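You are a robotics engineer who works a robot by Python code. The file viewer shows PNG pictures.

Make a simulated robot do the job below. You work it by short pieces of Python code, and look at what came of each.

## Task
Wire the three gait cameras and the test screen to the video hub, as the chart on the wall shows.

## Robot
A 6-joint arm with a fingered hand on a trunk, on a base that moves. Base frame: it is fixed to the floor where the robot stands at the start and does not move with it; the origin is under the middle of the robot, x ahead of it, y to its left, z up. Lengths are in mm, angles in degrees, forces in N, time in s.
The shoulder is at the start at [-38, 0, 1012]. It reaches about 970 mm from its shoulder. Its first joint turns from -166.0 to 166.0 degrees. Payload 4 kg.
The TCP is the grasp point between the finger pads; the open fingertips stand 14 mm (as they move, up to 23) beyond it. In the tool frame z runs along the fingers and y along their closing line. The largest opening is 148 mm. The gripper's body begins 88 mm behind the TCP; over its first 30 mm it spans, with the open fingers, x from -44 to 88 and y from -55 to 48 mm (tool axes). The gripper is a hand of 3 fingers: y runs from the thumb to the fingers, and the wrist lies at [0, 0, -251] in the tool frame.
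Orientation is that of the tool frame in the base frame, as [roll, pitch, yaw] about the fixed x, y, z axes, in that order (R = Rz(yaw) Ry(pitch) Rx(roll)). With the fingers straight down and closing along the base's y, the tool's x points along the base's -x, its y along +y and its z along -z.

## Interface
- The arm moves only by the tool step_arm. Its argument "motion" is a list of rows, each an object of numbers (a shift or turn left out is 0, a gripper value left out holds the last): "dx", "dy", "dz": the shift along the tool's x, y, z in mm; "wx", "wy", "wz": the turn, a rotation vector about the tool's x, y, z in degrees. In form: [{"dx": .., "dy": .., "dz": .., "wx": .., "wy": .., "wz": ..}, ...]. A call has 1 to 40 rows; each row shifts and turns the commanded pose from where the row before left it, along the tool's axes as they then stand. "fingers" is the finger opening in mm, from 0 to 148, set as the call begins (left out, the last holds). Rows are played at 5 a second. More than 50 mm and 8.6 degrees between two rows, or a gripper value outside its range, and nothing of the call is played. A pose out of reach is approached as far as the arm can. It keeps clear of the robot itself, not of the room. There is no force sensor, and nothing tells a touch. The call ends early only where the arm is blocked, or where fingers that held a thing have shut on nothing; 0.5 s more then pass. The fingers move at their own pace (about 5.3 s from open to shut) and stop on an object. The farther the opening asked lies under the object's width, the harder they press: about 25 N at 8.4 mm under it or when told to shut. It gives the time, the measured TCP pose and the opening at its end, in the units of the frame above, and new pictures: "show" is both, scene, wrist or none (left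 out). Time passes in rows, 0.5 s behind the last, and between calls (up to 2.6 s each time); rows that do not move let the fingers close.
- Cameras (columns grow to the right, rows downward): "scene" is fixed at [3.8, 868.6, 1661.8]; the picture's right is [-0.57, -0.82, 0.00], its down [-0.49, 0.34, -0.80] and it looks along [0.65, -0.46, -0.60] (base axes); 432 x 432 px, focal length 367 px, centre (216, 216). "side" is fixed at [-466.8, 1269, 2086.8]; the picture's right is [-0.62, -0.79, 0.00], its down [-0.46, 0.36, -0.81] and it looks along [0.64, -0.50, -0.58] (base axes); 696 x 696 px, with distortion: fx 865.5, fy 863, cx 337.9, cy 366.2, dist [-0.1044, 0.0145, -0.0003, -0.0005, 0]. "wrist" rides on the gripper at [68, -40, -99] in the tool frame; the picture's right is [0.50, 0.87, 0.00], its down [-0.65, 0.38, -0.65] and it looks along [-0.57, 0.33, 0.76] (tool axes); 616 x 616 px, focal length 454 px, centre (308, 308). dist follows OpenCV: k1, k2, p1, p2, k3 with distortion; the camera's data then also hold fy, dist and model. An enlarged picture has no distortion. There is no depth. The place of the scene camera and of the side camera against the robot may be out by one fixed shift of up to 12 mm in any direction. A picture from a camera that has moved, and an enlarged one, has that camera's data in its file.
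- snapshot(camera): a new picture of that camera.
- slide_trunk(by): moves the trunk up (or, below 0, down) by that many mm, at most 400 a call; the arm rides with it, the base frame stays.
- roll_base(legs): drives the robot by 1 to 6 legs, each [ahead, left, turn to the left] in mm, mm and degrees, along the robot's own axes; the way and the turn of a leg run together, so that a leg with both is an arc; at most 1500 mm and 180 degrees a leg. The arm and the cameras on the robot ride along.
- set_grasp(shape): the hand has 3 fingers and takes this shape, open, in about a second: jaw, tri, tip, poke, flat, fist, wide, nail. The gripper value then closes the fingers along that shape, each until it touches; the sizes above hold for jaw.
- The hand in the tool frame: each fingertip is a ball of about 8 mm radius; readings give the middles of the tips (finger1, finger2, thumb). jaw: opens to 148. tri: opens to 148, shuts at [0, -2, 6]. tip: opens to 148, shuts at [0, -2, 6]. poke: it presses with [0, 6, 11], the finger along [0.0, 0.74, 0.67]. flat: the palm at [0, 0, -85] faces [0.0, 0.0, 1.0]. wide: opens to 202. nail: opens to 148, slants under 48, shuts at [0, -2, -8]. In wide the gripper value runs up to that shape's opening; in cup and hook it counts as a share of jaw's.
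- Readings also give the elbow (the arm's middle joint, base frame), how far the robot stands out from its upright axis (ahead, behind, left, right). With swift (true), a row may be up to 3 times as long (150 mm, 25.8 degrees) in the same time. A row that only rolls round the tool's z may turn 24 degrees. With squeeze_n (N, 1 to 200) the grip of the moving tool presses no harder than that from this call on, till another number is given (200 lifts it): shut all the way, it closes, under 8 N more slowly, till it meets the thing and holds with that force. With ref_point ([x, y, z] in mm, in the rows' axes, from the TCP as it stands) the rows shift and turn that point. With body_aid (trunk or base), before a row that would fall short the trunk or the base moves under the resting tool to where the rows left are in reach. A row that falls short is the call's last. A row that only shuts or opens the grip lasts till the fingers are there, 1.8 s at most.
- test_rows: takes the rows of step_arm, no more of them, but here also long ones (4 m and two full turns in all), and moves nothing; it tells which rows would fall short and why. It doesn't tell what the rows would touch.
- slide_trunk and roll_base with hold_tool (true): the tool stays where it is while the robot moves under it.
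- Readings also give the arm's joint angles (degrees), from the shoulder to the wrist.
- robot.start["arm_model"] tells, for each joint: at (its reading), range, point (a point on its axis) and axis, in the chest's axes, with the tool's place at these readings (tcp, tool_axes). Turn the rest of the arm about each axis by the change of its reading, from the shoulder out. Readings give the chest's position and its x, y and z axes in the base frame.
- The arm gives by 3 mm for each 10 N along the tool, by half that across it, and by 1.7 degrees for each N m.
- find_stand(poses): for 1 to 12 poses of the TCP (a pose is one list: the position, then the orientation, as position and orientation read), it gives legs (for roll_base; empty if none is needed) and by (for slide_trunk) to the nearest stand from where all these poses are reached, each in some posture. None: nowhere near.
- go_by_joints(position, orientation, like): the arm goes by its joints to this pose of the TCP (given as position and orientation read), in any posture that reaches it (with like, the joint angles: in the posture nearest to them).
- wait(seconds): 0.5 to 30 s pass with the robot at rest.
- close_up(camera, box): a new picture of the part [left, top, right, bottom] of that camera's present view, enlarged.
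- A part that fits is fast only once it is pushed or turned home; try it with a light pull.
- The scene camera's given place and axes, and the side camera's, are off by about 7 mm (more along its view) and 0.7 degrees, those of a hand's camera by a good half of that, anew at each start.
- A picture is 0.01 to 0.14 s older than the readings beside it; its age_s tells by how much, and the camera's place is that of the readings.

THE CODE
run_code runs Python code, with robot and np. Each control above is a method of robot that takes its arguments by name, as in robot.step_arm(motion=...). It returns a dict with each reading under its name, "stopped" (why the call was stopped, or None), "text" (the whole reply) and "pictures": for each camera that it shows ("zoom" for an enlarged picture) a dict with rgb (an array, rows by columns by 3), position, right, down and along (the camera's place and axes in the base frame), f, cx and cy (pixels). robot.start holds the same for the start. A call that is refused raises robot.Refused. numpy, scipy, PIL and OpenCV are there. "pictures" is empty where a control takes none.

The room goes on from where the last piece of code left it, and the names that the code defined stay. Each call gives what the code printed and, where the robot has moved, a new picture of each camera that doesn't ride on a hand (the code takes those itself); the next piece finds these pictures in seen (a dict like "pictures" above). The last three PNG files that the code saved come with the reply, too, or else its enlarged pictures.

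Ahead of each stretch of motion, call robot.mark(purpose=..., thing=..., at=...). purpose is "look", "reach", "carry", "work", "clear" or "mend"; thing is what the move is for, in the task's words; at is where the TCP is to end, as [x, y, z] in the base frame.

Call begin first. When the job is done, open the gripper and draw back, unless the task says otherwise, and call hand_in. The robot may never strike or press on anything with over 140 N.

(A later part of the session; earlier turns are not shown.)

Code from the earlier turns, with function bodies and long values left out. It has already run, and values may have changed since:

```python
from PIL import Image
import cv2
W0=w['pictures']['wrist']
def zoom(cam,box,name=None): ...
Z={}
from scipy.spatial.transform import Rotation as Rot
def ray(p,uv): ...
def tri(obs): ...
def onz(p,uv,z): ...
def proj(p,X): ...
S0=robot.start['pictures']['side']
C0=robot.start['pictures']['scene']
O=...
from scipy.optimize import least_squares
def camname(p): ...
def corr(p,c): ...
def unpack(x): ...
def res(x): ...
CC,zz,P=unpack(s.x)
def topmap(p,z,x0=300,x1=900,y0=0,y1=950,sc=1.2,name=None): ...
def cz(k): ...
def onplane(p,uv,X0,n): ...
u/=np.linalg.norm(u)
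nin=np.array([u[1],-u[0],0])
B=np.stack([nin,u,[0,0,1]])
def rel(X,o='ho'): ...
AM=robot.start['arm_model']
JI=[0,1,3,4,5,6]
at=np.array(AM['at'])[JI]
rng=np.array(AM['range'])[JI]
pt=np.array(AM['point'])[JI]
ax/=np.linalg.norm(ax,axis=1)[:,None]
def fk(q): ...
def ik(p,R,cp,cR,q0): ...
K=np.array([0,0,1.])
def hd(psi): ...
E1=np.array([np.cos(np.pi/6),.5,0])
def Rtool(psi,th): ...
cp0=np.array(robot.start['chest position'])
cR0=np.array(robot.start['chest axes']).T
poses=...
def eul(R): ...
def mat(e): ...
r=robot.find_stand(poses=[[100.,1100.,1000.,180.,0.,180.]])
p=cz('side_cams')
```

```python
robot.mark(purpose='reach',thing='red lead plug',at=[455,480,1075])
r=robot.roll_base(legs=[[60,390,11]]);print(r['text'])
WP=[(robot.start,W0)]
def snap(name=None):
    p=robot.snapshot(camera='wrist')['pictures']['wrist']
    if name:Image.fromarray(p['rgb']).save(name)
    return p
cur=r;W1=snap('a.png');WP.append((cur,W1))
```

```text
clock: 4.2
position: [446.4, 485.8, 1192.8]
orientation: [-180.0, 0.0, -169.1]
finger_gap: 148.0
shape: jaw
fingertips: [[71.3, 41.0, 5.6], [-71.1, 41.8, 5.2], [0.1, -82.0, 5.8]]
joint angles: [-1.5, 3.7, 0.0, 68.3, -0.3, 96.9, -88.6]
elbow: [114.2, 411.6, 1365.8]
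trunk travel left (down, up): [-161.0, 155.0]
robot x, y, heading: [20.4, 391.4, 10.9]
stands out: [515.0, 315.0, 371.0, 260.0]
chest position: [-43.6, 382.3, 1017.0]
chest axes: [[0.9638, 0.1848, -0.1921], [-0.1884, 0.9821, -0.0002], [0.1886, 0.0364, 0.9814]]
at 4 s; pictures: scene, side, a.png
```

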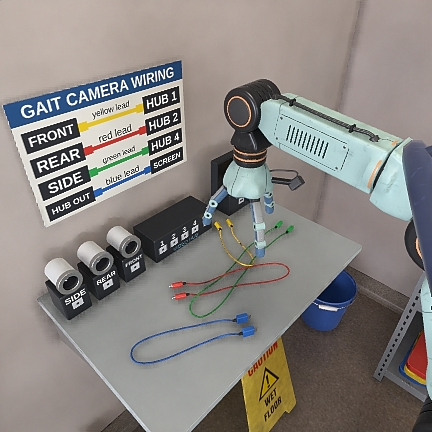

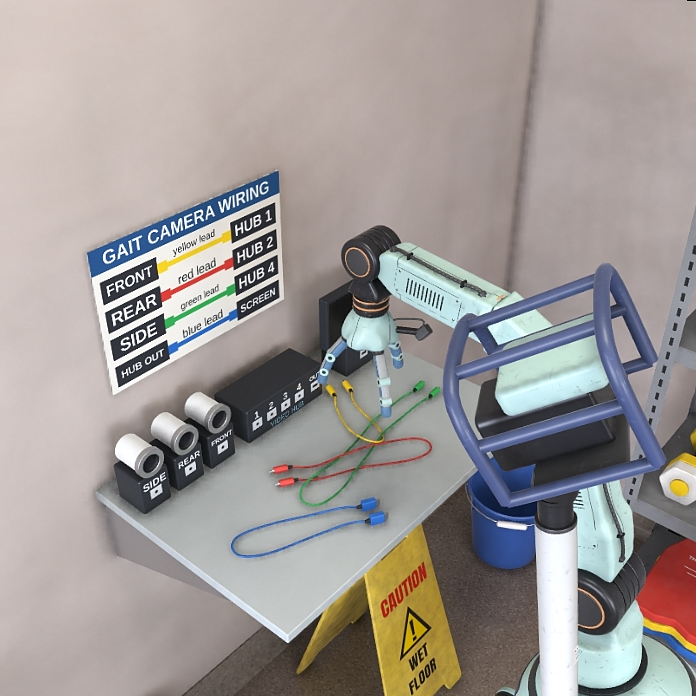

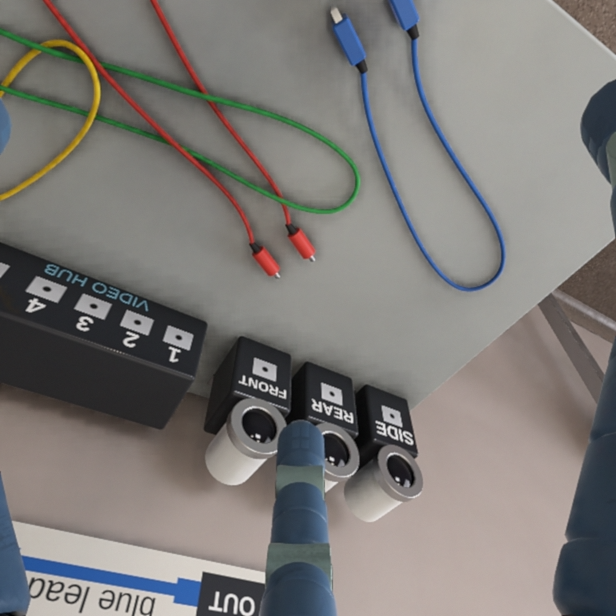

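```python
def cw(p): return corr(p,CC[camname(p)])
def wcam():
    return cw(snap())
def zat(X,half=51,cam='wrist',name=None,full=None):
    full=full or (wcam() if cam=='wrist' else cw(S0) if cam=='side' else cw(C0))
    uv=proj(full,X);N=full['rgb'].shape[0]
    c=np.clip(uv,half,N-half)
    return zoom(cam,[int(c[0]-half),int(c[1]-half),int(c[0]-half)+2*half,int(c[1]-half)+2*half],name)
def findhole(p,X):
    g=cv2.GaussianBlur(p['rgb'].astype(np.float32).mean(2),(0,0),1);uv=proj(cw(p),X)
    n,lab,st,cen=cv2.connectedComponentsWithStats((g<90).astype(np.uint8))
    best=None
    for i in range(1,n):
        if st[i,4]<120 or st[i,4]>40000: continue
        m=(lab==i).astype(np.uint8);ring=(cv2.dilate(m,np.ones((15,15)))-cv2.dilate(m,np.ones((9,9))))>0
        if np.percentile(g[ring],5)<110: continue
        d=np.linalg.norm(cen[i]+.5-uv)
        if best is None or d<best[0]:best=(d,cen[i]+.5)
    return None if best is None else best[1]
full=wcam();tiles=[];new={}
for k in ['h1','h2','h3','h4','front','rear','side']:
    p=zat(P[k],full=full);uv=findhole(p,P[k]);print(k,uv,proj(cw(p),P[k]))
    im=p['rgb'].copy()
    if uv is not None: cv2.drawMarker(im,tuple(int(v) for v in uv),(255,0,0));new[k]=(p,uv)
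    tiles.append(cv2.resize(im,(308,308)))
Image.fromarray(np.vstack([np.hstack(tiles[:4]),np.hstack(tiles[3:])])).save('a.png')
Z['w1_red']=zoom('wrist',[230,195,332,297],'b.png')
Z['w1_blue']=zoom('wrist',[322,0,432,110],'c.png')
```

```text
h1 [337.2 311.8] [313.5 312.9]
h2 [335.9 310.8] [311.4 311.4]
h3 [336.8 309.9] [312.3 310.2]
h4 [283.9 314.9] [258.2 313.9]
front [339.3 310.3] [313.6 313.6]
rear [344.8 314. ] [308.7 313.3]
side [339.5 308.5] [310.3 311.8]
at 4 s; pictures: a.png, b.png, c.png
```

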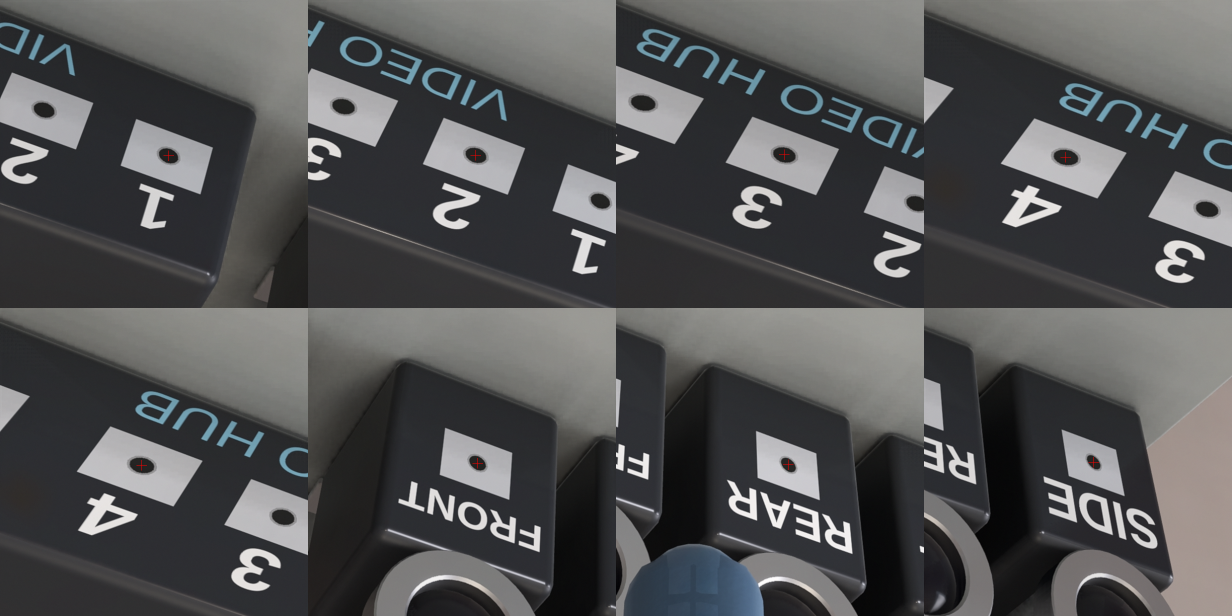

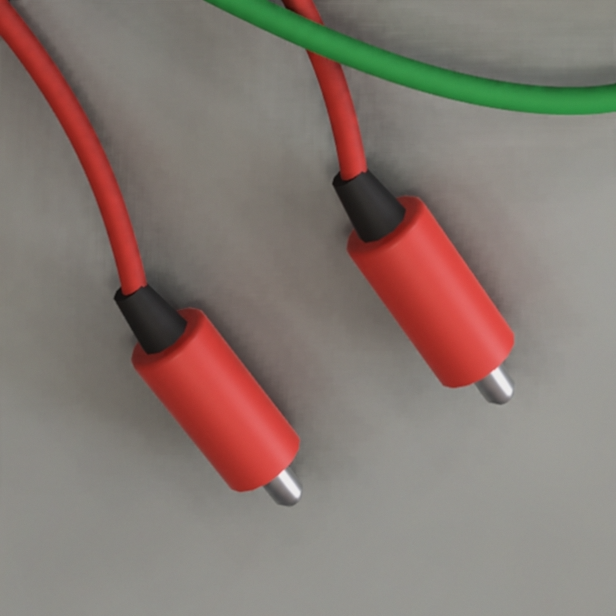

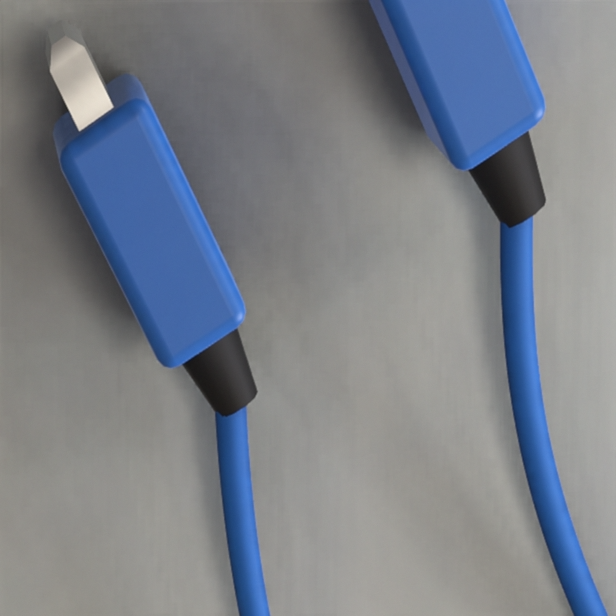

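```python
for k,v in new.items(): O[k].append(v)
O['r1r'].append((Z['w1_red'],(132,292)));O['r2r'].append((Z['w1_red'],(350,178)));O['b1r'].append((Z['w1_blue'],(238,402)))
socks=['h1','h2','h3','h4','ho','front','rear','side','scr']
TIPOBS=[]  # (picture, uv centre, radius px, tip in base frame)
def bundle(verbose=True):
    global CC,P,zz,nin,u,B,PSI,RB
    names=[k for k in O if k!='tcorner']
    def unpack(x): return {'side':x[0:6],'scene':x[6:12],'wrist':x[12:18]},x[18:23],{k:x[23+3*i:26+3*i] for i,k in enumerate(names)}
    def res(x):
        C,zz,Q=unpack(x);r=[]
        for k in names:
            for p,uv in O[k]:
                d=np.linalg.norm(P[k]-p['position']);w=camname(p)=='wrist'
                sig=np.hypot(0.2,d*0.0007) if w else 0.4
                if k not in socks: sig*=1.5
                r+=list((proj(corr(p,C[camname(p)]),Q[k])-uv)*d/p['f']/sig)
            if k in socks: r+=[(Q[k][2]-zz[0])/.3,(Q[k]@hd(zz[2])-zz[3])/.4]
            elif k[0]!='b': r.append((Q[k][2]-zz[1])/.5)
            else: r.append((Q[k][2]-zz[1]-3.5)/1)
        for p,E,X in TIPOBS:
            q=corr(p,C['wrist']);D=q['along']+((E[:,0]-q['cx'])/q['f'])[:,None]*q['right']+((E[:,1]-q['cy'])/q['f'])[:,None]*q['down'];D/=np.linalg.norm(D,axis=1)[:,None]
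            r+=list((np.linalg.norm(np.cross(D,X-q['position']),axis=1)-zz[4])/(0.15*np.sqrt(len(E)/3)))
        r.append((zz[4]-8)/.4)
        for n,s in(('side',1),('scene',1),('wrist',.5)):
            r+=list(C[n][:3]/(np.array([7,7,10])*s))+list(C[n][3:]/(0.6*s))
        return np.array(r)
    x0=np.r_[CC['side'],CC['scene'],CC['wrist'],P['h1'][2],P['g1r'][2],11,P['h1']@hd(11),8,np.concatenate([P[k] for k in names])]
    s=least_squares(res,x0,loss='soft_l1',f_scale=2);CC,zz,Q=unpack(s.x);P.update(Q)
    PSI=zz[2];nin=hd(PSI);u=np.cross(K,nin);B=np.stack([nin,u,K])
    print('cost',round(s.cost,1),len(s.fun),'wrist',np.round(CC['wrist'],2).tolist(),np.round(zz,2).tolist())
    if verbose:
        for k in names:print(k,P[k],end='; ')
bundle()
r=robot.slide_trunk(by=-110);cur=r;print(r['text'])
W2=snap('a.png')
```

```text
cost 11.0 151 wrist [-3.19, 0.63, 1.33, -0.0, 0.19, -0.1] [962.2, 930.0, 11.31, 811.44, 8.0]
h1 [718.1 547.  962.2]; h2 [726.4 505.7 962.2]; h3 [734.7 464.4 962.2]; h4 [743.1 422.9 962.2]; ho [752.6 373.8 962.3]; g1r [635.2 189.4 930.2]; g2r [596.4 178.3 930.3]; y1r [727.4 337.5 930. ]; y2r [717.7 298.6 929.8]; front [699.  642.6 962.2]; rear [682.2 725.9 962.2]; side [665.6 809.6 962.2]; scr [785.6 209.1 962.2]; r1r [597.1 546.1 929.8]; r2r [559.5 558.8 929.8]; b1r [425.4 519.5 933.5]; b2r [387.  530.9 933.6]; clock: 6.1
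position: [445.9, 484.5, 1083.7]
orientation: [-180.0, 0.1, -169.1]
finger_gap: 148.0
shape: jaw
fingertips: [[71.3, 41.0, 5.6], [-71.1, 41.8, 5.2], [0.1, -82.0, 5.8]]
joint angles: [-1.7, -1.6, 0.0, 70.8, -0.4, 97.1, -88.4]
elbow: [115.2, 412.2, 1255.0]
trunk travel left (down, up): [-51.0, 265.0]
robot x, y, heading: [20.3, 391.5, 10.9]
stands out: [515.0, 314.0, 371.0, 260.0]
chest position: [-26.7, 385.3, 902.3]
chest axes: [[0.9544, 0.1831, -0.2356], [-0.1884, 0.9821, 0.0], [0.2314, 0.0444, 0.9718]]
at 6 s; pictures: scene, side, a.png
```

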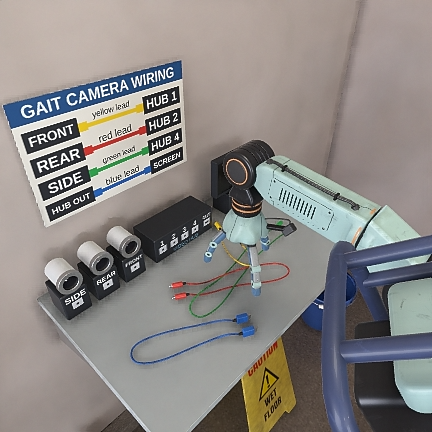

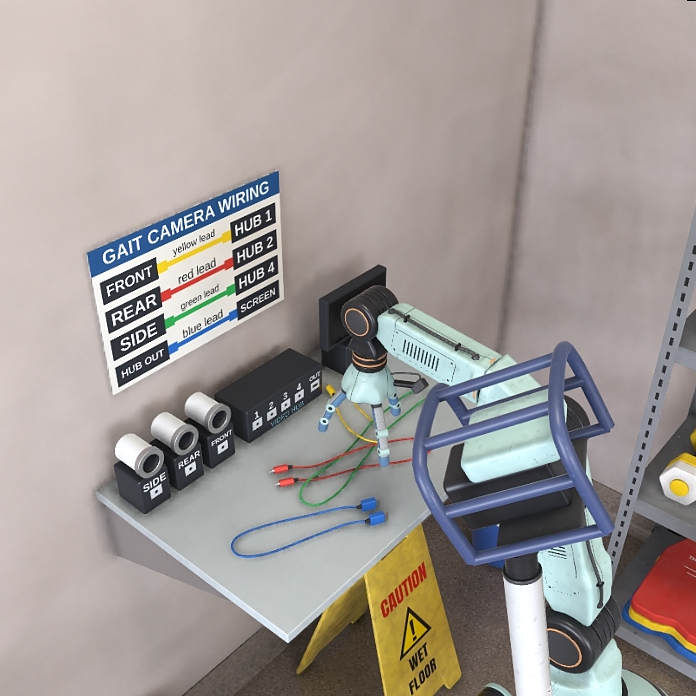

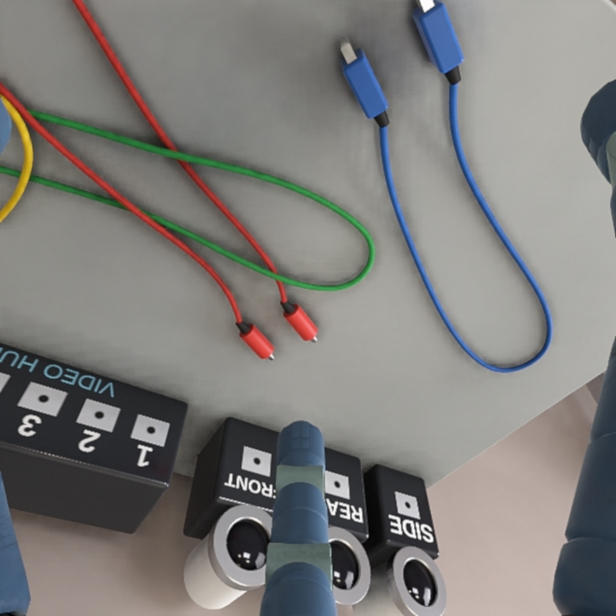

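```python
def addsock(keys,maxerr=4,name=None):
    full=wcam();tiles=[]
    for k in keys:
        uv0=proj(full,P[k])
        if uv0.min()<15 or uv0.max()>601: continue
        d=np.linalg.norm(P[k]-full['position'])
        p=zat(P[k],half=51 if d>200 else 70,full=full);uv=findhole(p,P[k])
        im=p['rgb'].copy()
        if uv is not None:
            e=(uv-proj(cw(p),P[k]))*d/p['f'];ok=np.linalg.norm(e)<maxerr
            print(k,'err mm',np.round(e,2).tolist(),ok)
            if ok:O[k].append((p,uv));cv2.drawMarker(im,tuple(int(v) for v in uv),(255,0,0),thickness=2)
        tiles.append(cv2.resize(im,(250,250)))
    if name and tiles:Image.fromarray(np.hstack(tiles)).save(name)
addsock(['h1','h2','h3','front','rear','side']);bundle(False)
from scipy.spatial.transform import Slerp
from scipy.ndimage import gaussian_filter1d
GOFF=-E1*8.6+np.array([0,0,5.6])
cmd=[np.array(cur['position'],float),mat(cur['orientation'])]
def tcp_of(g,R): return np.array(g,float)-R@GOFF
def plan(wps,v=30,w=8,smooth=True):
    # wps: list of (grip point, R); returns TCP poses per row with rounded corners and eased ends
    gs=[cmd[0]+cmd[1]@GOFF]+[np.array(a,float) for a,_ in wps];Rs=Rot.from_matrix([cmd[1]]+[b for _,b in wps])
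    L=[max(np.linalg.norm(gs[i+1]-gs[i])/v,np.degrees((Rs[i].inv()*Rs[i+1]).magnitude())/w,1e-3) for i in range(len(wps))]
    s=np.r_[0,np.cumsum(L)];T=s[-1]
    n=int(np.ceil(T+(1 if T>2 else 0)));wt=np.ones(n)
    if T>2: wt[0]=wt[-1]=.5
    ss=np.minimum(np.cumsum(wt)/wt.sum()*T,T)
    g=np.stack([np.interp(ss,s,[a[j] for a in gs]) for j in range(3)],1);R=Slerp(s,Rs)(ss).as_matrix()
    return [(tcp_of(a,b),b) for a,b in zip(g,R)]
def rows_of(ps):
    p,R=cmd;rows=[]
    for a,b in ps:
        d=R.T@(a-p);wv=np.degrees(Rot.from_matrix(R.T@b).as_rotvec())
        rows.append(dict(zip(['dx','dy','dz','wx','wy','wz'],map(float,np.r_[d,wv]))));p,R=a,b
    return rows
def gpos(r=None):
    r=r or cur;return np.array(r['position'])+mat(r['orientation'])@GOFF
def tips(r=None):
    r=r or cur;return np.array(r['position'])+np.array(r['fingertips'])@mat(r['orientation']).T
def status():
    R=mat(cur['orientation'])
    print('t',cur['clock'],'stopped',cur['stopped'],'G',gpos(),'pos-cmd',np.array(cur['position'])-cmd[0],'rot-cmd',np.degrees(Rot.from_matrix(R@cmd[1].T).as_rotvec()))
    print('   gap',cur['finger_gap'],'tips',cur['fingertips'],'q',cur['joint angles'])
def go(wps,fingers=None,v=30,w=8,hold=0,pre=0,**kw):
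    global cur,cmd
    ps=[tuple(cmd)]*pre+(plan(wps,v,w) if wps else [])
    ps+=[ps[-1] if ps else tuple(cmd)]*hold
    if fingers is not None: kw['fingers']=fingers
    cur=robot.step_arm(motion=rows_of(ps),**kw);cmd=list(ps[-1]);status()
    if cur['stopped']: print(cur['text']);cmd=[np.array(cur['position'],float),mat(cur['orientation'])]
    return cur
def mark(purpose,thing,g,R): robot.mark(purpose=purpose,thing=thing,at=[round(float(x),1) for x in tcp_of(g,R)])
def jcheck(wps,v=30,w=8,every=3):
    q=np.array(cur['joint angles'])[JI];cp=np.array(cur['chest position']);cR=np.array(cur['chest axes']).T
    ps=plan(wps,v,w)
    for i,(a,b) in enumerate(ps):
        q,e=ik(a,b,cp,cR,q)
        if i%every==0 or i==len(ps)-1 or e>1:print(i,q,round(e,1))
    print(robot.test_rows(motion=rows_of(ps))['text'])
p=cw(Z['w1_red']);ZP=zz[1]
for b_,t_ in [((132,292),(288,495)),((350,178),(500,393))]:
    a=onz(p,b_,ZP);b=onz(p,t_,ZP);print(a,b,np.degrees(np.arctan2(*(b-a)[1::-1])),np.linalg.norm(b-a))
g=P['r1r']+17*hd(71.5);g[2]=ZP+40
wps=[(g,Rtool(71.5,50))]
jcheck(wps)
```

```text
h1 err mm [-0.38, 1.22] True
h2 err mm [-0.49, 1.28] True
h3 err mm [-0.69, 1.38] True
front err mm [-0.5, 0.88] True
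rear err mm [-0.34, 0.88] True
side err mm [-0.57, 0.61] True
cost 15.3 163 wrist [-1.27, -1.44, -0.77, -0.44, 0.16, -0.28] [966.51, 933.8, 11.34, 809.49, 8.0]
[595.5 546.6 933.8] [610.3 589.2 933.8] 70.89526473150724 45.156230801400625
[557.8 559.  933.8] [572.2 601.8 933.8] 71.37985576332413 45.170951598010014
0 [ -0.3  -0.3  69.7   2.   97.4 -86.3] 0.0
3 [  5.9   6.3  65.5  16.   96.8 -71.6] 0.0
6 [ 10.4  10.3  66.6  29.3  91.6 -57.5] 0.0
9 [ 13.1  12.1  72.3  41.8  82.  -45.4] 0.0
12 [ 13.8  12.6  80.6  54.5  69.6 -36.1] 0.0
13 [ 13.7  12.6  82.1  56.7  67.3 -34.8] 0.0
every row is in reach
fingertips at the last pose, as now bent (base frame): [[619.0, 619.0, 1042.0], [661.0, 522.0, 948.0], [527.0, 567.0, 948.0]]
at 6 s; pictures: scene, side, 048_zoom.png, 049_zoom.png, 050_zoom.png
```

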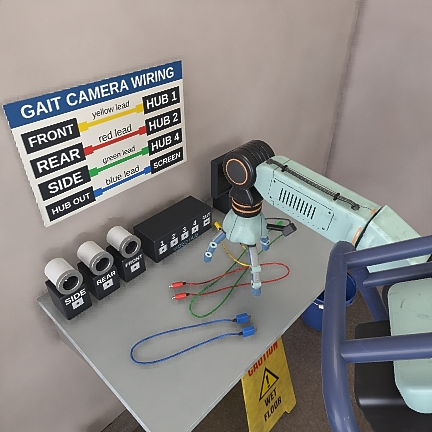

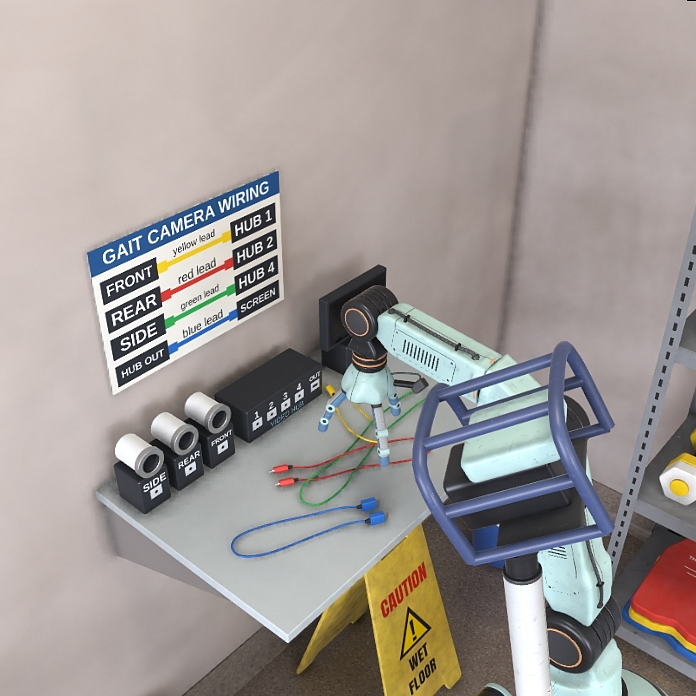

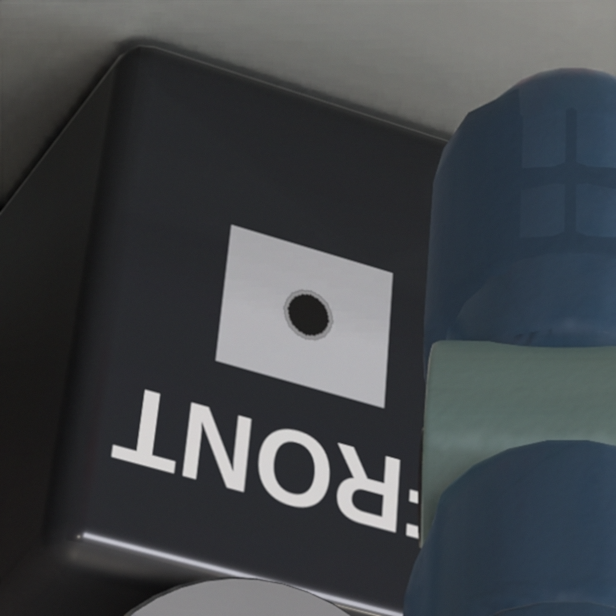

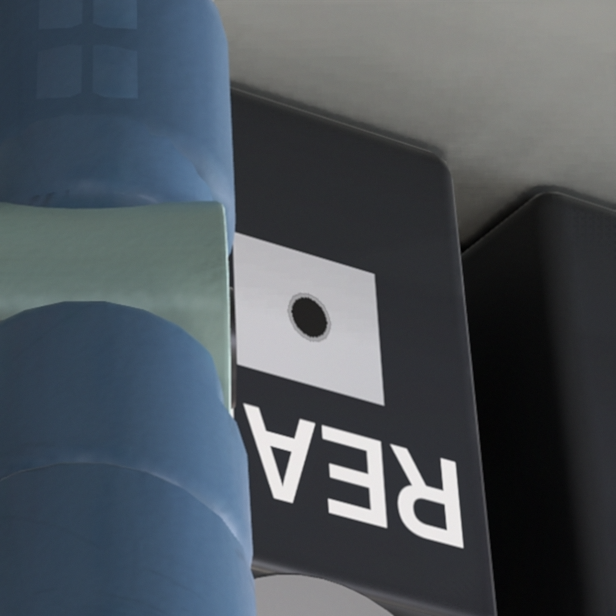

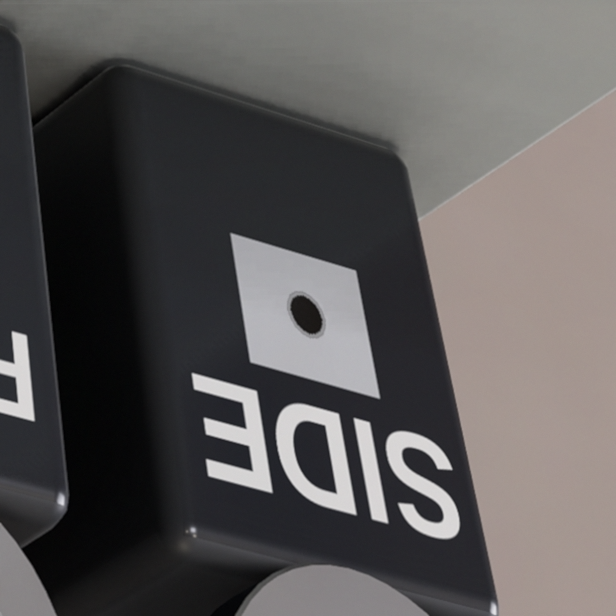

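```python
g=P['r1r']+17*hd(71);g[2]=ZP+2;R=Rtool(71,50)
mark('reach','red lead plug',g,R)
go([(g+[0,0,35],R)],fingers=28,w=5.5)
W3=snap('a.png')
zat(gpos()+[0,-30,20],half=55,cam='side',name='b.png');zat(gpos()+[0,-30,20],half=40,cam='scene',name='c.png');
```

```text
t 10.4 stopped None G [600.  563.4 970.3] pos-cmd [-0.7  0.8 -0.5] rot-cmd [-0.2  0.1  0.1]
   gap 27.4 tips [[18.7, 10.5, 5.6], [-19.2, 10.7, 6.1], [-0.2, -21.9, 5.3]] q [13.4, 12.5, 0.0, 82.6, 56.5, 66.5, -34.7]
at 10 s; pictures: scene, side, a.png, b.png, c.png
```

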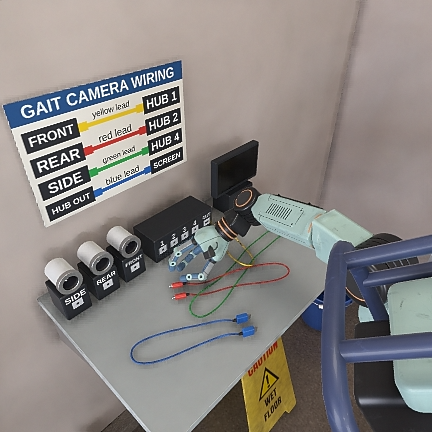

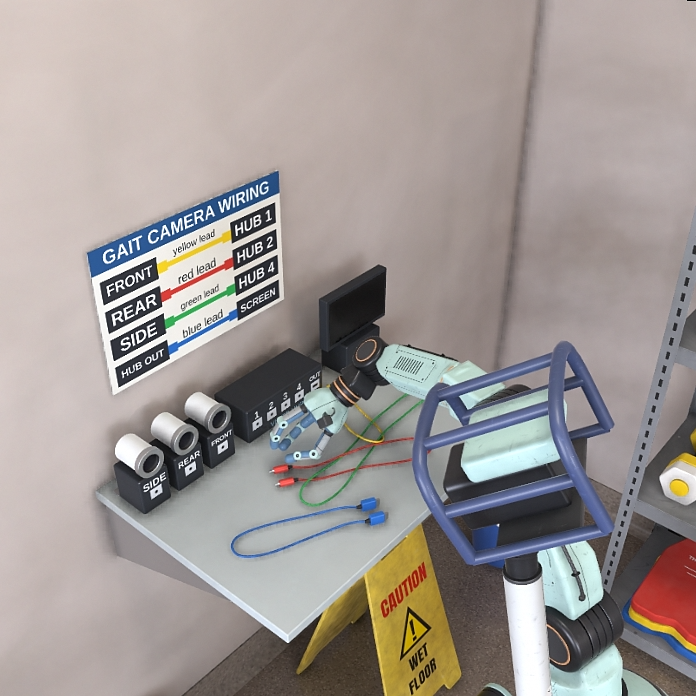

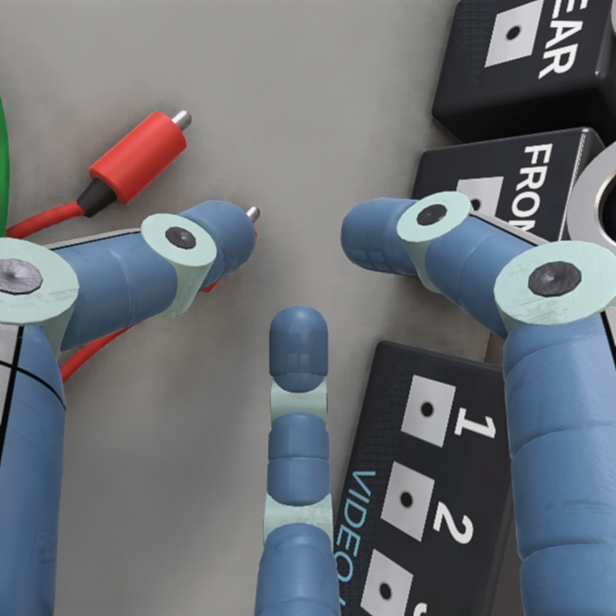

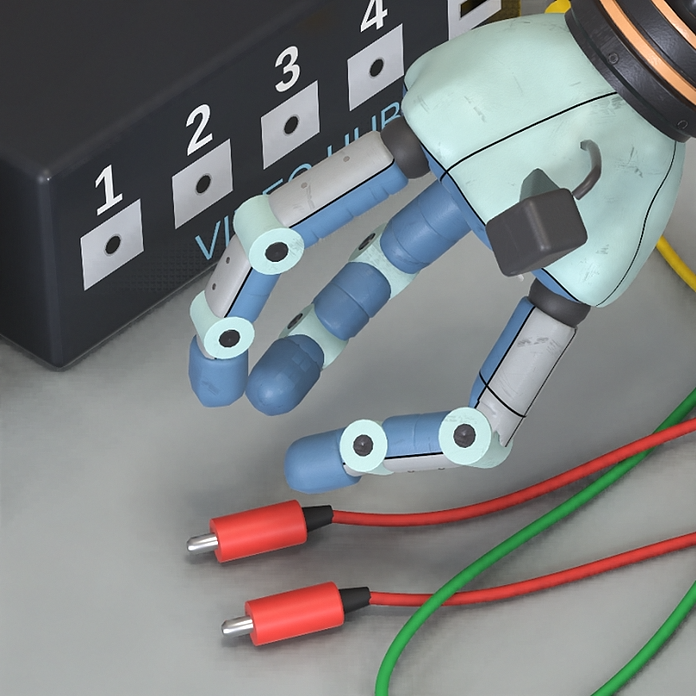

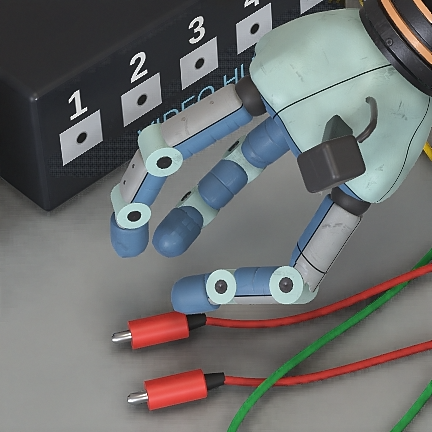

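```python
addsock(['h1','h2','h3','rear'],maxerr=8)
full=wcam();T=tips();tiles=[];TP=[]
for i in range(3):
    p=zat(T[i],half=51,full=full);TP.append(p);im=p['rgb'].copy();q=cw(p)
    uv=proj(q,T[i]);rad=8*p['f']/((T[i]-q['position'])@q['along'])
    cv2.circle(im,tuple(int(v) for v in uv),int(rad),(255,255,0),1);tiles.append(im)
Image.fromarray(np.hstack(tiles)).save('a.png')
Z['w3_red']=zoom('wrist',[70,90,280,300],'b.png')
Z['side_hand']=zat(gpos()+[0,-30,20],half=55,cam='side')
```

```text
h1 err mm [-5.13, -4.14] True
h2 err mm [-5.3, -3.59] True
h3 err mm [-5.65, -2.81] True
rear err mm [-7.14, -5.6] False
at 10 s; pictures: a.png, b.png
```

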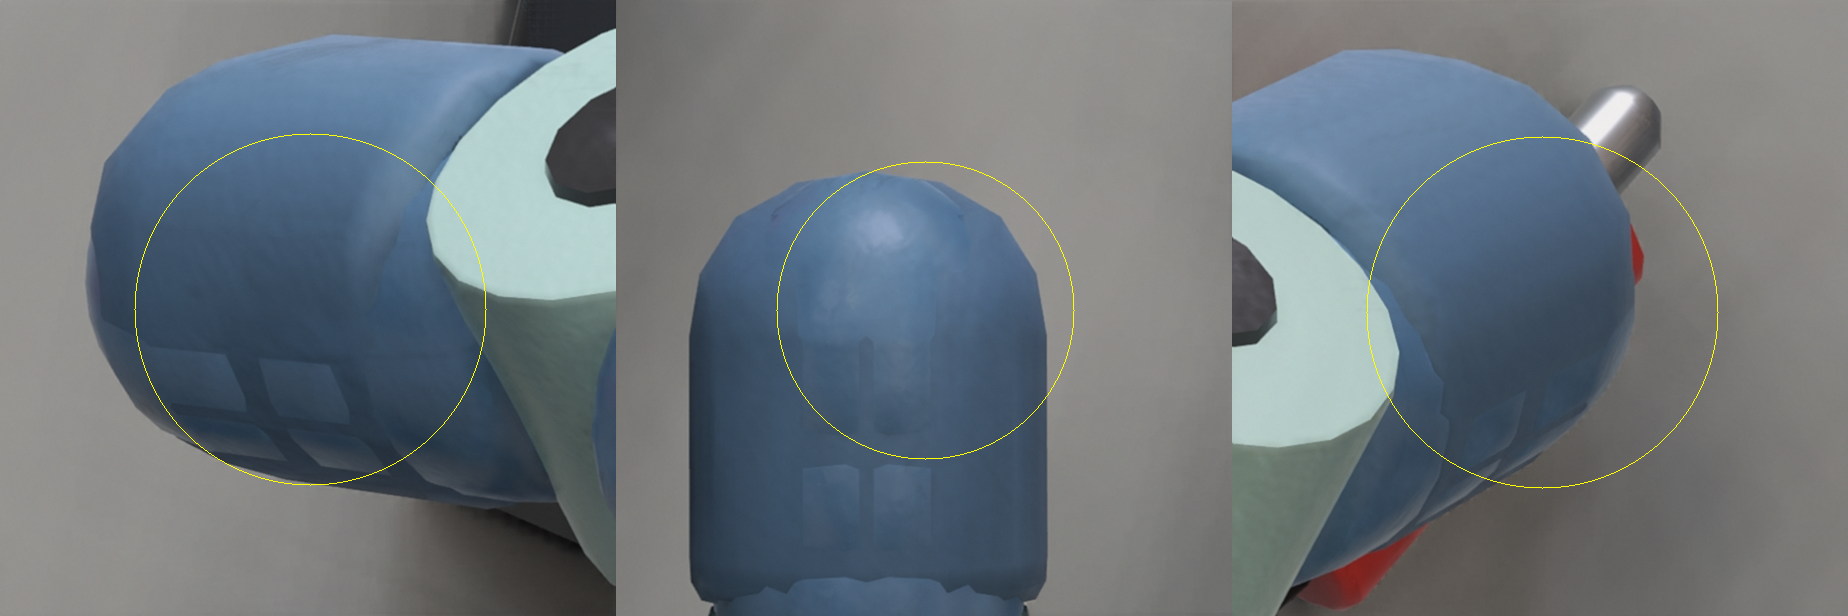

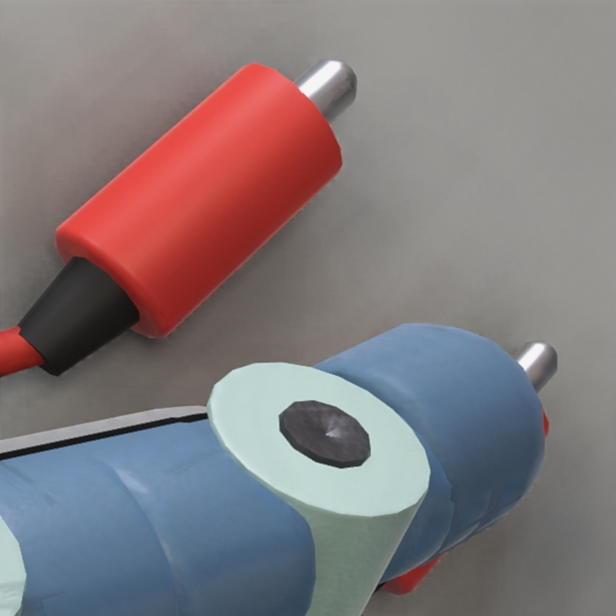

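```python
addsock(['rear'],maxerr=12)
O['r2r'].append((Z['w3_red'],(36,350)))
O['r1t']=[(Z['w1_red'],(286.5,491)),(Z['w3_red'],(539,359)),(Z['side_rb'],(49,238))];O['r2t']=[(Z['w1_red'],(499,390)),(Z['w3_red'],(334,83)),(Z['side_rb'],(77,306))]
P['r1t']=np.array([610,589,933.]);P['r2t']=np.array([572,601,933.])
bundle()
tiles=[]
for i in range(3):
    p=TP[i];im=p['rgb'].copy();q=cw(p)
    uv=proj(q,T[i]);rad=8*p['f']/((T[i]-q['position'])@q['along'])
    cv2.circle(im,tuple(int(v) for v in uv),int(rad),(255,255,0),1);tiles.append(im)
Image.fromarray(np.hstack(tiles)).save('a.png')
p=cw(Z['side_hand']);im=p['rgb'].copy()
for i in range(3):cv2.circle(im,tuple(int(v) for v in proj(p,T[i])),int(8*p['f']/((T[i]-p['position'])@p['along'])),(255,255,0),1)
Image.fromarray(im).save('b.png')
Rm=mat(cur['orientation']);print()
for nm,a,b in [('f1 dip',(431,215),(230,338)),('f1 pip',(554,278),(277,251)),('th dip',(181,237),(363,445)),('th pip',(12,276),(464,435))]:
    X,e=tri([(cw(W3),a),(p,b)]);t=Rm.T@(X-cur['position']);er=E1 if nm[0]=='f' else np.array([0,-1,0.])
    print(nm,X,e,'radial',round(t@er,1),'lat',round(t@np.cross(K,er),1),'z',round(t[2],1))
print(T)
```

```text
rear err mm [-7.14, -5.6] True
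cost 22.3 187 wrist [2.04, 0.61, -5.12, -0.13, 0.37, -0.18] [969.93, 937.55, 11.34, 803.39, 8.0]
h1 [709.2 549.2 970. ]; h2 [717.5 508.  970. ]; h3 [725.8 466.9 970.1]; h4 [734.1 425.8 969.9]; ho [743.8 376.6 969.9]; g1r [627.5 192.6 937.7]; g2r [588.9 181.4 937.7]; y1r [719.  340.3 937.6]; y2r [709.4 301.6 937.4]; front [690.3 644.2 969.9]; rear [673.5 727.  969.8]; side [656.9 810.3 969.8]; scr [776.7 212.7 969.9]; r1r [589.1 548.1 937.4]; r2r [551.6 560.8 937.5]; b1r [418.6 521.4 940.8]; b2r [380.4 533.  941.2]; r1t [603.4 590.2 937.7]; r2t [565.8 602.8 937.5]; 
f1 dip [ 591.5  581.  1024.7] [0.3 0.3] radial 41.9 lat -13.7 z -18.9
f1 pip [ 586.   566.4 1054.7] [0.5 0.5] radial 54.7 lat -14.2 z -50.2
th dip [557.7 556.7 992.6] [0.2 0.2] radial 35.1 lat 15.0 z -24.1
th pip [ 532.2  537.  1003.7] [0.2 0.2] radial 54.8 lat 16.2 z -51.8
[[606.  581.8 993.3]
 [617.4 556.  967.9]
 [581.5 567.7 968.6]]
at 10 s; pictures: a.png, b.png
```

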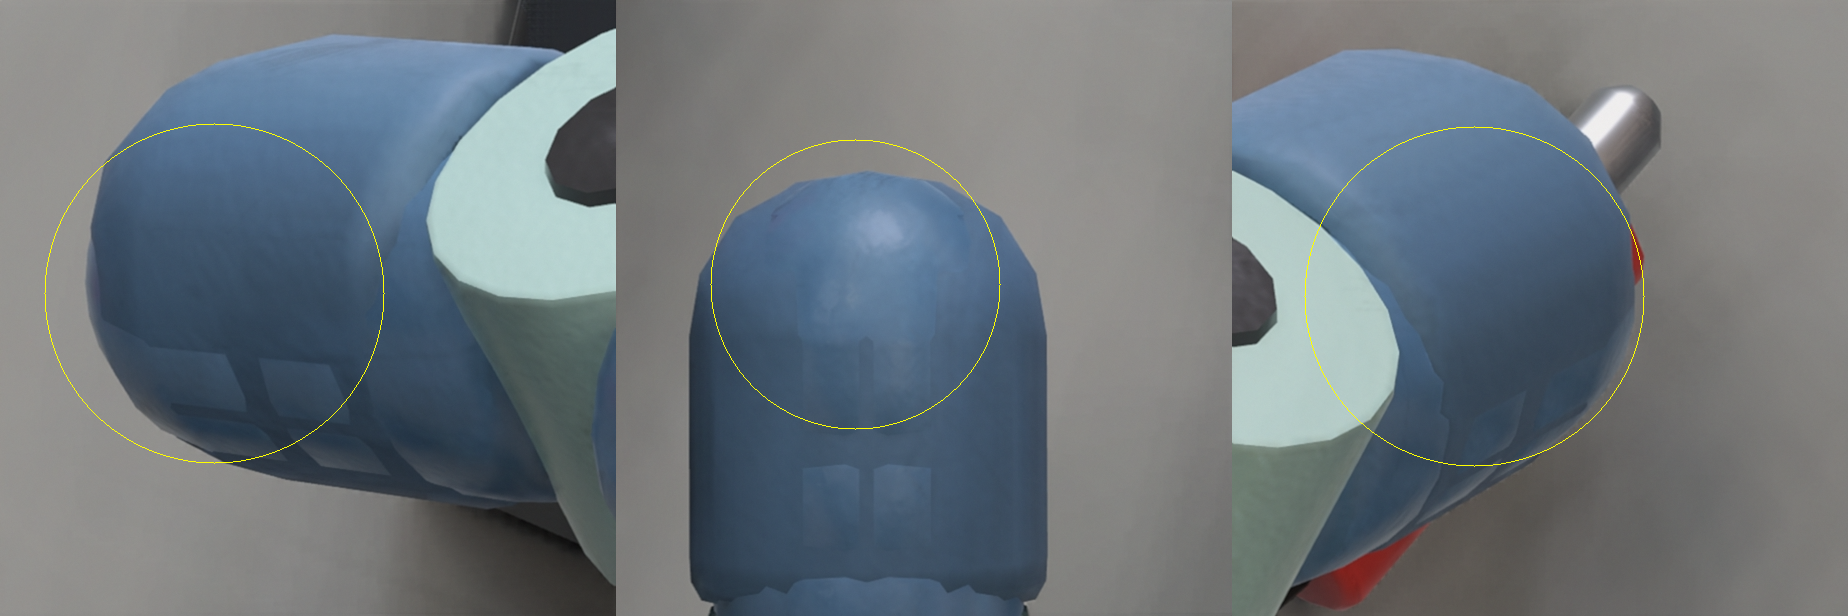

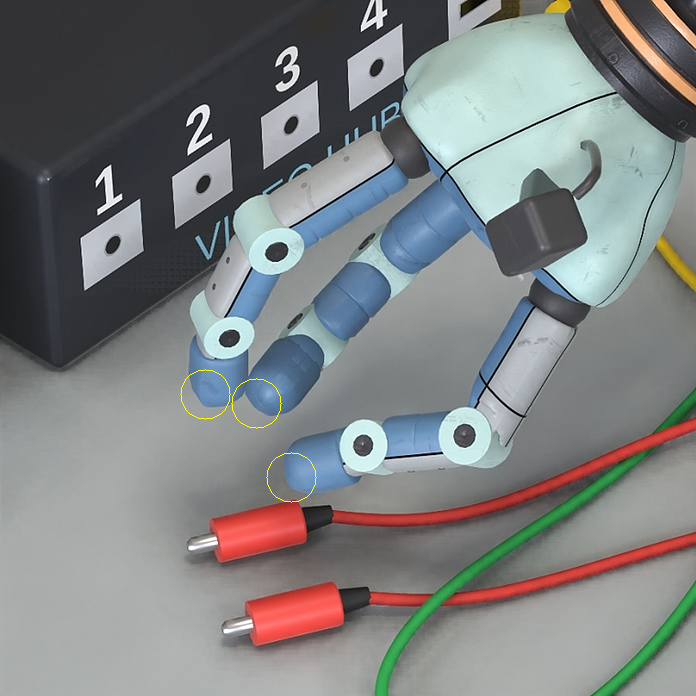

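```python
import os;print(sorted(os.listdir('.')))
Wc=np.array(cur['position'])-251*Rm[:,2]
Z['side_cap']=zat(Wc,half=58,cam='side',name='a.png');Z['scene_cap']=zat(Wc,half=36,cam='scene',name='b.png')
Z['side_h0']=zoom('side',[480,150,660,330])
Z['scene_hand']=zat(gpos()+[0,-30,20],half=36,cam='scene',name='c.png')
```

```text
['.link', '.mark', '.new', '.shown', 'a.png', 'b.png', 'c.png', 'now.json', 'pics', 'printed.txt', 'w0.png']
at 10 s; pictures: a.png, b.png, c.png
```

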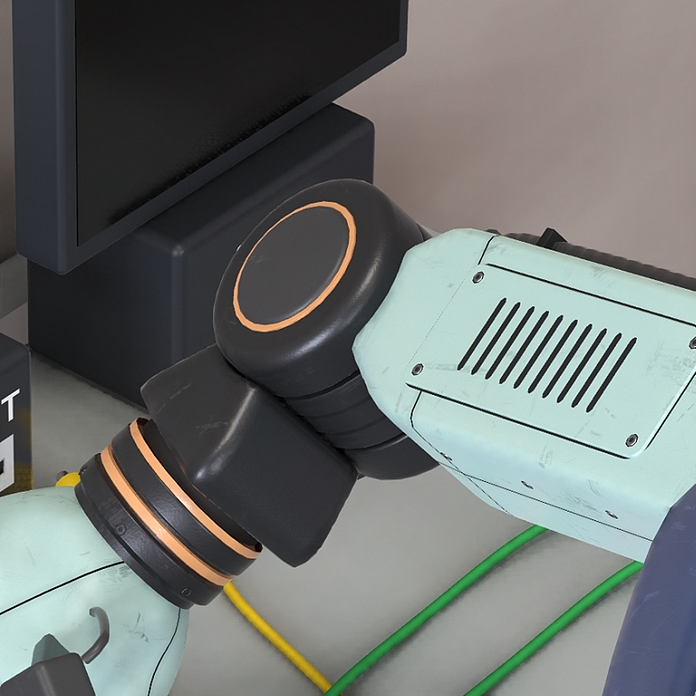

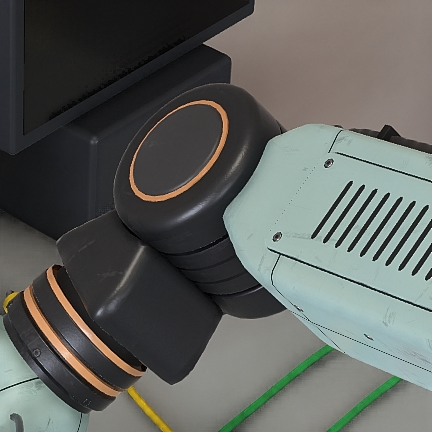

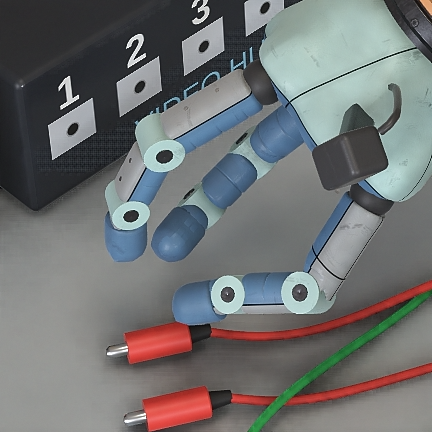

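```python
R3=cur;R0=robot.start
def cap(r,D):
    R=mat(r['orientation']);a=Rot.from_euler('z',-(r['joint angles'][6]+88.56),degrees=True).apply([0.025,1,0])
    return np.array(r['position'])+R@(np.array([0,0,-250.7])+D*a)
ER=np.array([E1,[-E1[0],.5,0],[0,-1,0]])
def vtip(r,i,ang,dl):
    d=np.cos(np.radians(ang))*K-np.sin(np.radians(ang))*ER[i]
    return np.array(r['position'])+mat(r['orientation'])@(np.array(r['fingertips'][i])-dl*d)
LM=[(Z['side_h0'],(311,160.5),lambda h:cap(R0,h[0]),1.),(Z['side_cap'],(294.5,266.5),lambda h:cap(R3,h[0]),1.),(Z['scene_cap'],(178.5,150.5),lambda h:cap(R3,h[0]),1.)]
for i,a,b,c,d in [(0,(216,381),(338,665),(305,260),(124,242)),(1,(274,388),(127.5,555),(252.5,350),(171,243)),(2,(311,466),(383,535),(181,272),(192,303))]:
    an=40 if i<2 else 30
    LM+=[(Z['side_hand'],a,lambda h,i=i,an=an:vtip(R3,i,an,h[1]),1.),(Z['side_h0'],b,lambda h,i=i:vtip(R0,i,-10,h[1]),1.5),(TP[i],c,lambda h,i=i,an=an:vtip(R3,i,an,h[1]),.6),(Z['scene_hand'],d,lambda h,i=i,an=an:vtip(R3,i,an,h[1]),1.2)]
LM.append((W0,(301,445),lambda h:vtip(R0,1,-10,h[1]),.8))
HP=np.array([55.,3.]);ST={}
def skey(p): return tuple(np.round(p['position'],1))
def bundle(verbose=True):
    global CC,P,zz,nin,u,B,PSI,HP,ST,ZP
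    names=[k for k in O if k!='tcorner']
    sts=sorted({skey(p) for k in names for p,_ in O[k] if camname(p)=='wrist'});n0=24+6*len(sts)
    def unpack(x): return {'side':x[0:6],'scene':x[6:12],'wrist':x[12:18]},x[18:22],x[22:24],{k:x[24+6*i:30+6*i] for i,k in enumerate(sts)},{k:x[n0+3*i:n0+3+3*i] for i,k in enumerate(names)}
    def res(x):
        C,zz,h,S,Q=unpack(x);r=[]
        for k in names:
            for p,uv in O[k]:
                d=np.linalg.norm(P[k]-p['position']);w=camname(p)=='wrist'
                sig=np.hypot(0.1,d*0.0003) if w else 0.35
                if k not in socks: sig+=.3
                c=C[camname(p)]+(S[skey(p)] if w else 0)
                r+=list((proj(corr(p,c),Q[k])-uv)*d/p['f']/sig)
            if k in socks: r+=[(Q[k][2]-zz[0])/.2,(Q[k]@hd(zz[2])-zz[3])/.3]
            elif k[0]!='b': r.append((Q[k][2]-zz[1])/.5)
            else: r.append((Q[k][2]-zz[1]-3.5)/1)
        for p,uv,fn,sig in LM:
            X=fn(h);r+=list((proj(corr(p,C[camname(p)]),X)-uv)*np.linalg.norm(X-p['position'])/p['f']/sig)
        for k in sts:r+=list(S[k]/[.5,.5,.5,.1,.1,.1])
        for n,s in(('side',1),('scene',1),('wrist',.4)):
            r+=list(C[n][:3]/(np.array([7,7,10])*s))+list(C[n][3:]/(0.6*s))
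        return np.array(r)
    x0=np.r_[CC['side'],CC['scene'],CC['wrist'],P['h1'][2],P['g1r'][2],PSI,P['h1']@hd(PSI),HP,np.zeros(6*len(sts)),np.concatenate([P[k] for k in names])]
    s=least_squares(res,x0,loss='soft_l1',f_scale=2,x_scale='jac',max_nfev=15);CC,zz,HP,ST,Q=unpack(s.x);P.update(Q)
    PSI=zz[2];nin=hd(PSI);u=np.cross(K,nin);B=np.stack([nin,u,K]);ZP=zz[1]
    sd=np.sqrt(np.diag(np.linalg.inv(s.jac.T@s.jac)))
    print('cost',round(s.cost,1),len(s.fun),'wrist',np.round(CC['wrist'],2).tolist(),np.round(sd[12:18],2).tolist(),np.round(zz,2).tolist(),np.round(sd[18:22],2).tolist(),HP)
    if verbose:
        for k in names:print(k,P[k],end='; ')
        print();print({k:np.round(v,2).tolist() for k,v in ST.items()},CC)
bundle()
```

```text
cost 31.0 242 wrist [1.91, 1.05, 3.91, -0.01, 0.2, 0.02] [0.43, 0.45, 1.02, 0.08, 0.1, 0.09] [962.72, 930.61, 11.18, 807.63] [0.93, 0.9, 0.11, 0.98] [38.4  2.4]
h1 [714.3 550.5 962.8]; h2 [722.5 509.5 962.7]; h3 [730.7 468.3 962.7]; h4 [739.  427.1 962.7]; ho [748.5 378.2 962.8]; g1r [631.6 194.8 930.7]; g2r [593.2 183.8 930.8]; y1r [723.3 342.1 930.5]; y2r [713.7 303.4 930.4]; front [695.7 645.5 962.7]; rear [679.2 728.3 962.8]; side [662.9 811.3 962.7]; scr [780.8 214.4 962.7]; r1r [594.4 549.9 930.5]; r2r [557.2 562.6 930.5]; b1r [423.7 524.1 934.5]; b2r [386.1 535.3 934.3]; r1t [608.9 591.7 930.7]; r2t [571.5 604.5 930.6]; 
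{(np.float64(363.9), np.float64(-30.7), np.float64(1292.2)): [0.27, 0.08, 0.13, 0.03, 0.14, -0.09], (np.float64(385.7), np.float64(434.5), np.float64(1292.9)): [-0.18, 0.01, 0.1, -0.02, -0.1, 0.05], (np.float64(386.0), np.float64(434.5), np.float64(1182.7)): [-0.14, -0.31, -0.55, 0.01, -0.02, 0.08], (np.float64(520.2), np.float64(538.3), np.float64(1075.3)): [0.1, -0.12, 0.29, 0.03, 0.01, -0.02]} {'side': array([ 0.9,  4. ,  3.2,  0.3, -0.1, -0.3]), 'scene': array([-5.6,  6.5, -8.7,  0. ,  0.4,  0. ]), 'wrist': array([ 1.9,  1. ,  3.9, -0. ,  0.2,  0. ])}
at 10 s; pictures: none, as the robot has not moved
```

```python
def colmask(rgb,col):
    h=cv2.cvtColor(cv2.GaussianBlur(rgb,(0,0),1),cv2.COLOR_RGB2HSV).astype(int);H,S,V=h[...,0],h[...,1],h[...,2]
    if col=='red':return ((H<9)|(H>170))&(S>95)&(V>60)
    if col=='yellow':return (H>17)&(H<33)&(S>120)&(V>70)
    if col=='green':return (H>55)&(H<80)&(S>100)&(V>45)
    if col=='blue':return (H>103)&(H<120)&(S>135)&(V>70)
def frame(psi,pit=0):
    a=hd(psi)*np.cos(np.radians(pit))+K*np.sin(np.radians(pit));l=np.cross(K,hd(psi));return a,l,np.cross(a,l)
an_=np.linspace(0,2*np.pi,48,endpoint=False)
def ring(F,fr,s,r): return F+s*fr[0]+r*(np.cos(an_)[:,None]*fr[1]+np.sin(an_)[:,None]*fr[2])
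DIM=dict(L=27.,r=7.,pin=9.5,rp=2.7,boot=10.5)
def parts(F,fr,D=None):
    D=D or DIM;L,r=D['L'],D['r']
    body=np.vstack([ring(F,fr,s,q) for s,q in[(0,r-.7),(-.7,r),(-L+.7,r),(-L,r-.7)]])
    pin=np.vstack([ring(F,fr,0,D['rp'])]+[ring(F,fr,D['pin']-D['rp']*(1-np.sin(t)),D['rp']*np.cos(t)) for t in(0,.5,1,1.5)])
    boot=np.vstack([ring(F,fr,-L,4.2),ring(F,fr,-L-D['boot'],2.9)])
    return body,pin,boot
from scipy.spatial import ConvexHull
def hull(p,X):
    uv=proj(p,X);h=ConvexHull(uv);return uv[h.vertices],h.equations
def sd(p,X,E):
    _,eq=hull(p,X);return (E@eq[:,:2].T+eq[:,2]).max(1)
def draw(p,Xs,im=None,c=(255,255,0)):
    im=p['rgb'].copy() if im is None else im
    for X in Xs: cv2.polylines(im,[np.round((hull(p,X)[0]-.5)*8).astype(np.int32)],True,c,1,cv2.LINE_AA,3)
    return im
def edges(p,col,X,openmm=6):
    sc=p['f']/((X-p['position'])@p['along']);m0=colmask(p['rgb'],col).astype(np.uint8);k=int(openmm*sc)|1
    m=cv2.morphologyEx(m0,cv2.MORPH_OPEN,cv2.getStructuringElement(cv2.MORPH_ELLIPSE,(k,k)))
    n,lab,st,cen=cv2.connectedComponentsWithStats(m)
    if n<2: return np.zeros((0,2))
    i=1+np.argmin(np.linalg.norm(cen[1:]-proj(p,X),axis=1));k2=int(3*sc)|1
    m=cv2.dilate((lab==i).astype(np.uint8),np.ones((k2,k2)))&m0
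    c=max(cv2.findContours(m,cv2.RETR_EXTERNAL,cv2.CHAIN_APPROX_NONE)[0],key=len)[:,0]
    h=cv2.cvtColor(cv2.GaussianBlur(p['rgb'],(0,0),1),cv2.COLOR_RGB2HSV)
    fing=(h[...,0]>97)&(h[...,0]<115)&(h[...,1]>70)&(h[...,2]>45)&(m0==0) if col!='blue' else np.zeros_like(m0,bool)
    fing|=(h[...,0]>62)&(h[...,0]<95)&(h[...,1]>18)&(h[...,1]<70)&(h[...,2]>170)&(col!='green')
    bad=cv2.dilate(fing.astype(np.uint8),np.ones((15,15)));bad[:3]=bad[-3:]=1;bad[:,:3]=bad[:,-3:]=1
    c=c[bad[c[:,1],c[:,0]]==0]
    return c[::max(1,len(c)//100)]+.5
def cs(p): return corr(p,CC[camname(p)]+ST.get(skey(p),0))
F0=P['r2r']+37.5*hd(71);views=[cs(Z[k]) for k in('w3_red','w1_red','side_hand')];Es=[edges(p,'red',F0-13*hd(71)) for p in views]
def f(x):
    D=dict(DIM,L=x[4],r=x[5]);b=parts(x[:3],frame(x[3]),D)[0]
    return np.concatenate([(sd(p,b,E)+.5)*np.linalg.norm(F0-p['position'])/p['f'] for p,E in zip(views,Es)])
s=least_squares(f,np.r_[F0,71,27,7],loss='soft_l1',f_scale=.2);print(np.round(s.x,2).tolist(),np.std(s.fun))
F=s.x[:3];print('boot',(F-P['r2r'])@hd(s.x[3])-s.x[4],'tip',(P['r2t']-F)@hd(s.x[3])+2.7)
DIM.update(L=s.x[4],r=s.x[5])
Image.fromarray(np.hstack([draw(p,parts(F,frame(s.x[3])))[-616:] for p in views])).save('a.png')
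```

```text
[569.42, 598.34, 930.12, 71.49, 27.49, 7.06] 0.8005017877638952
boot 10.301531617015094 tip 9.224543464176978
at 10 s; pictures: a.png
```

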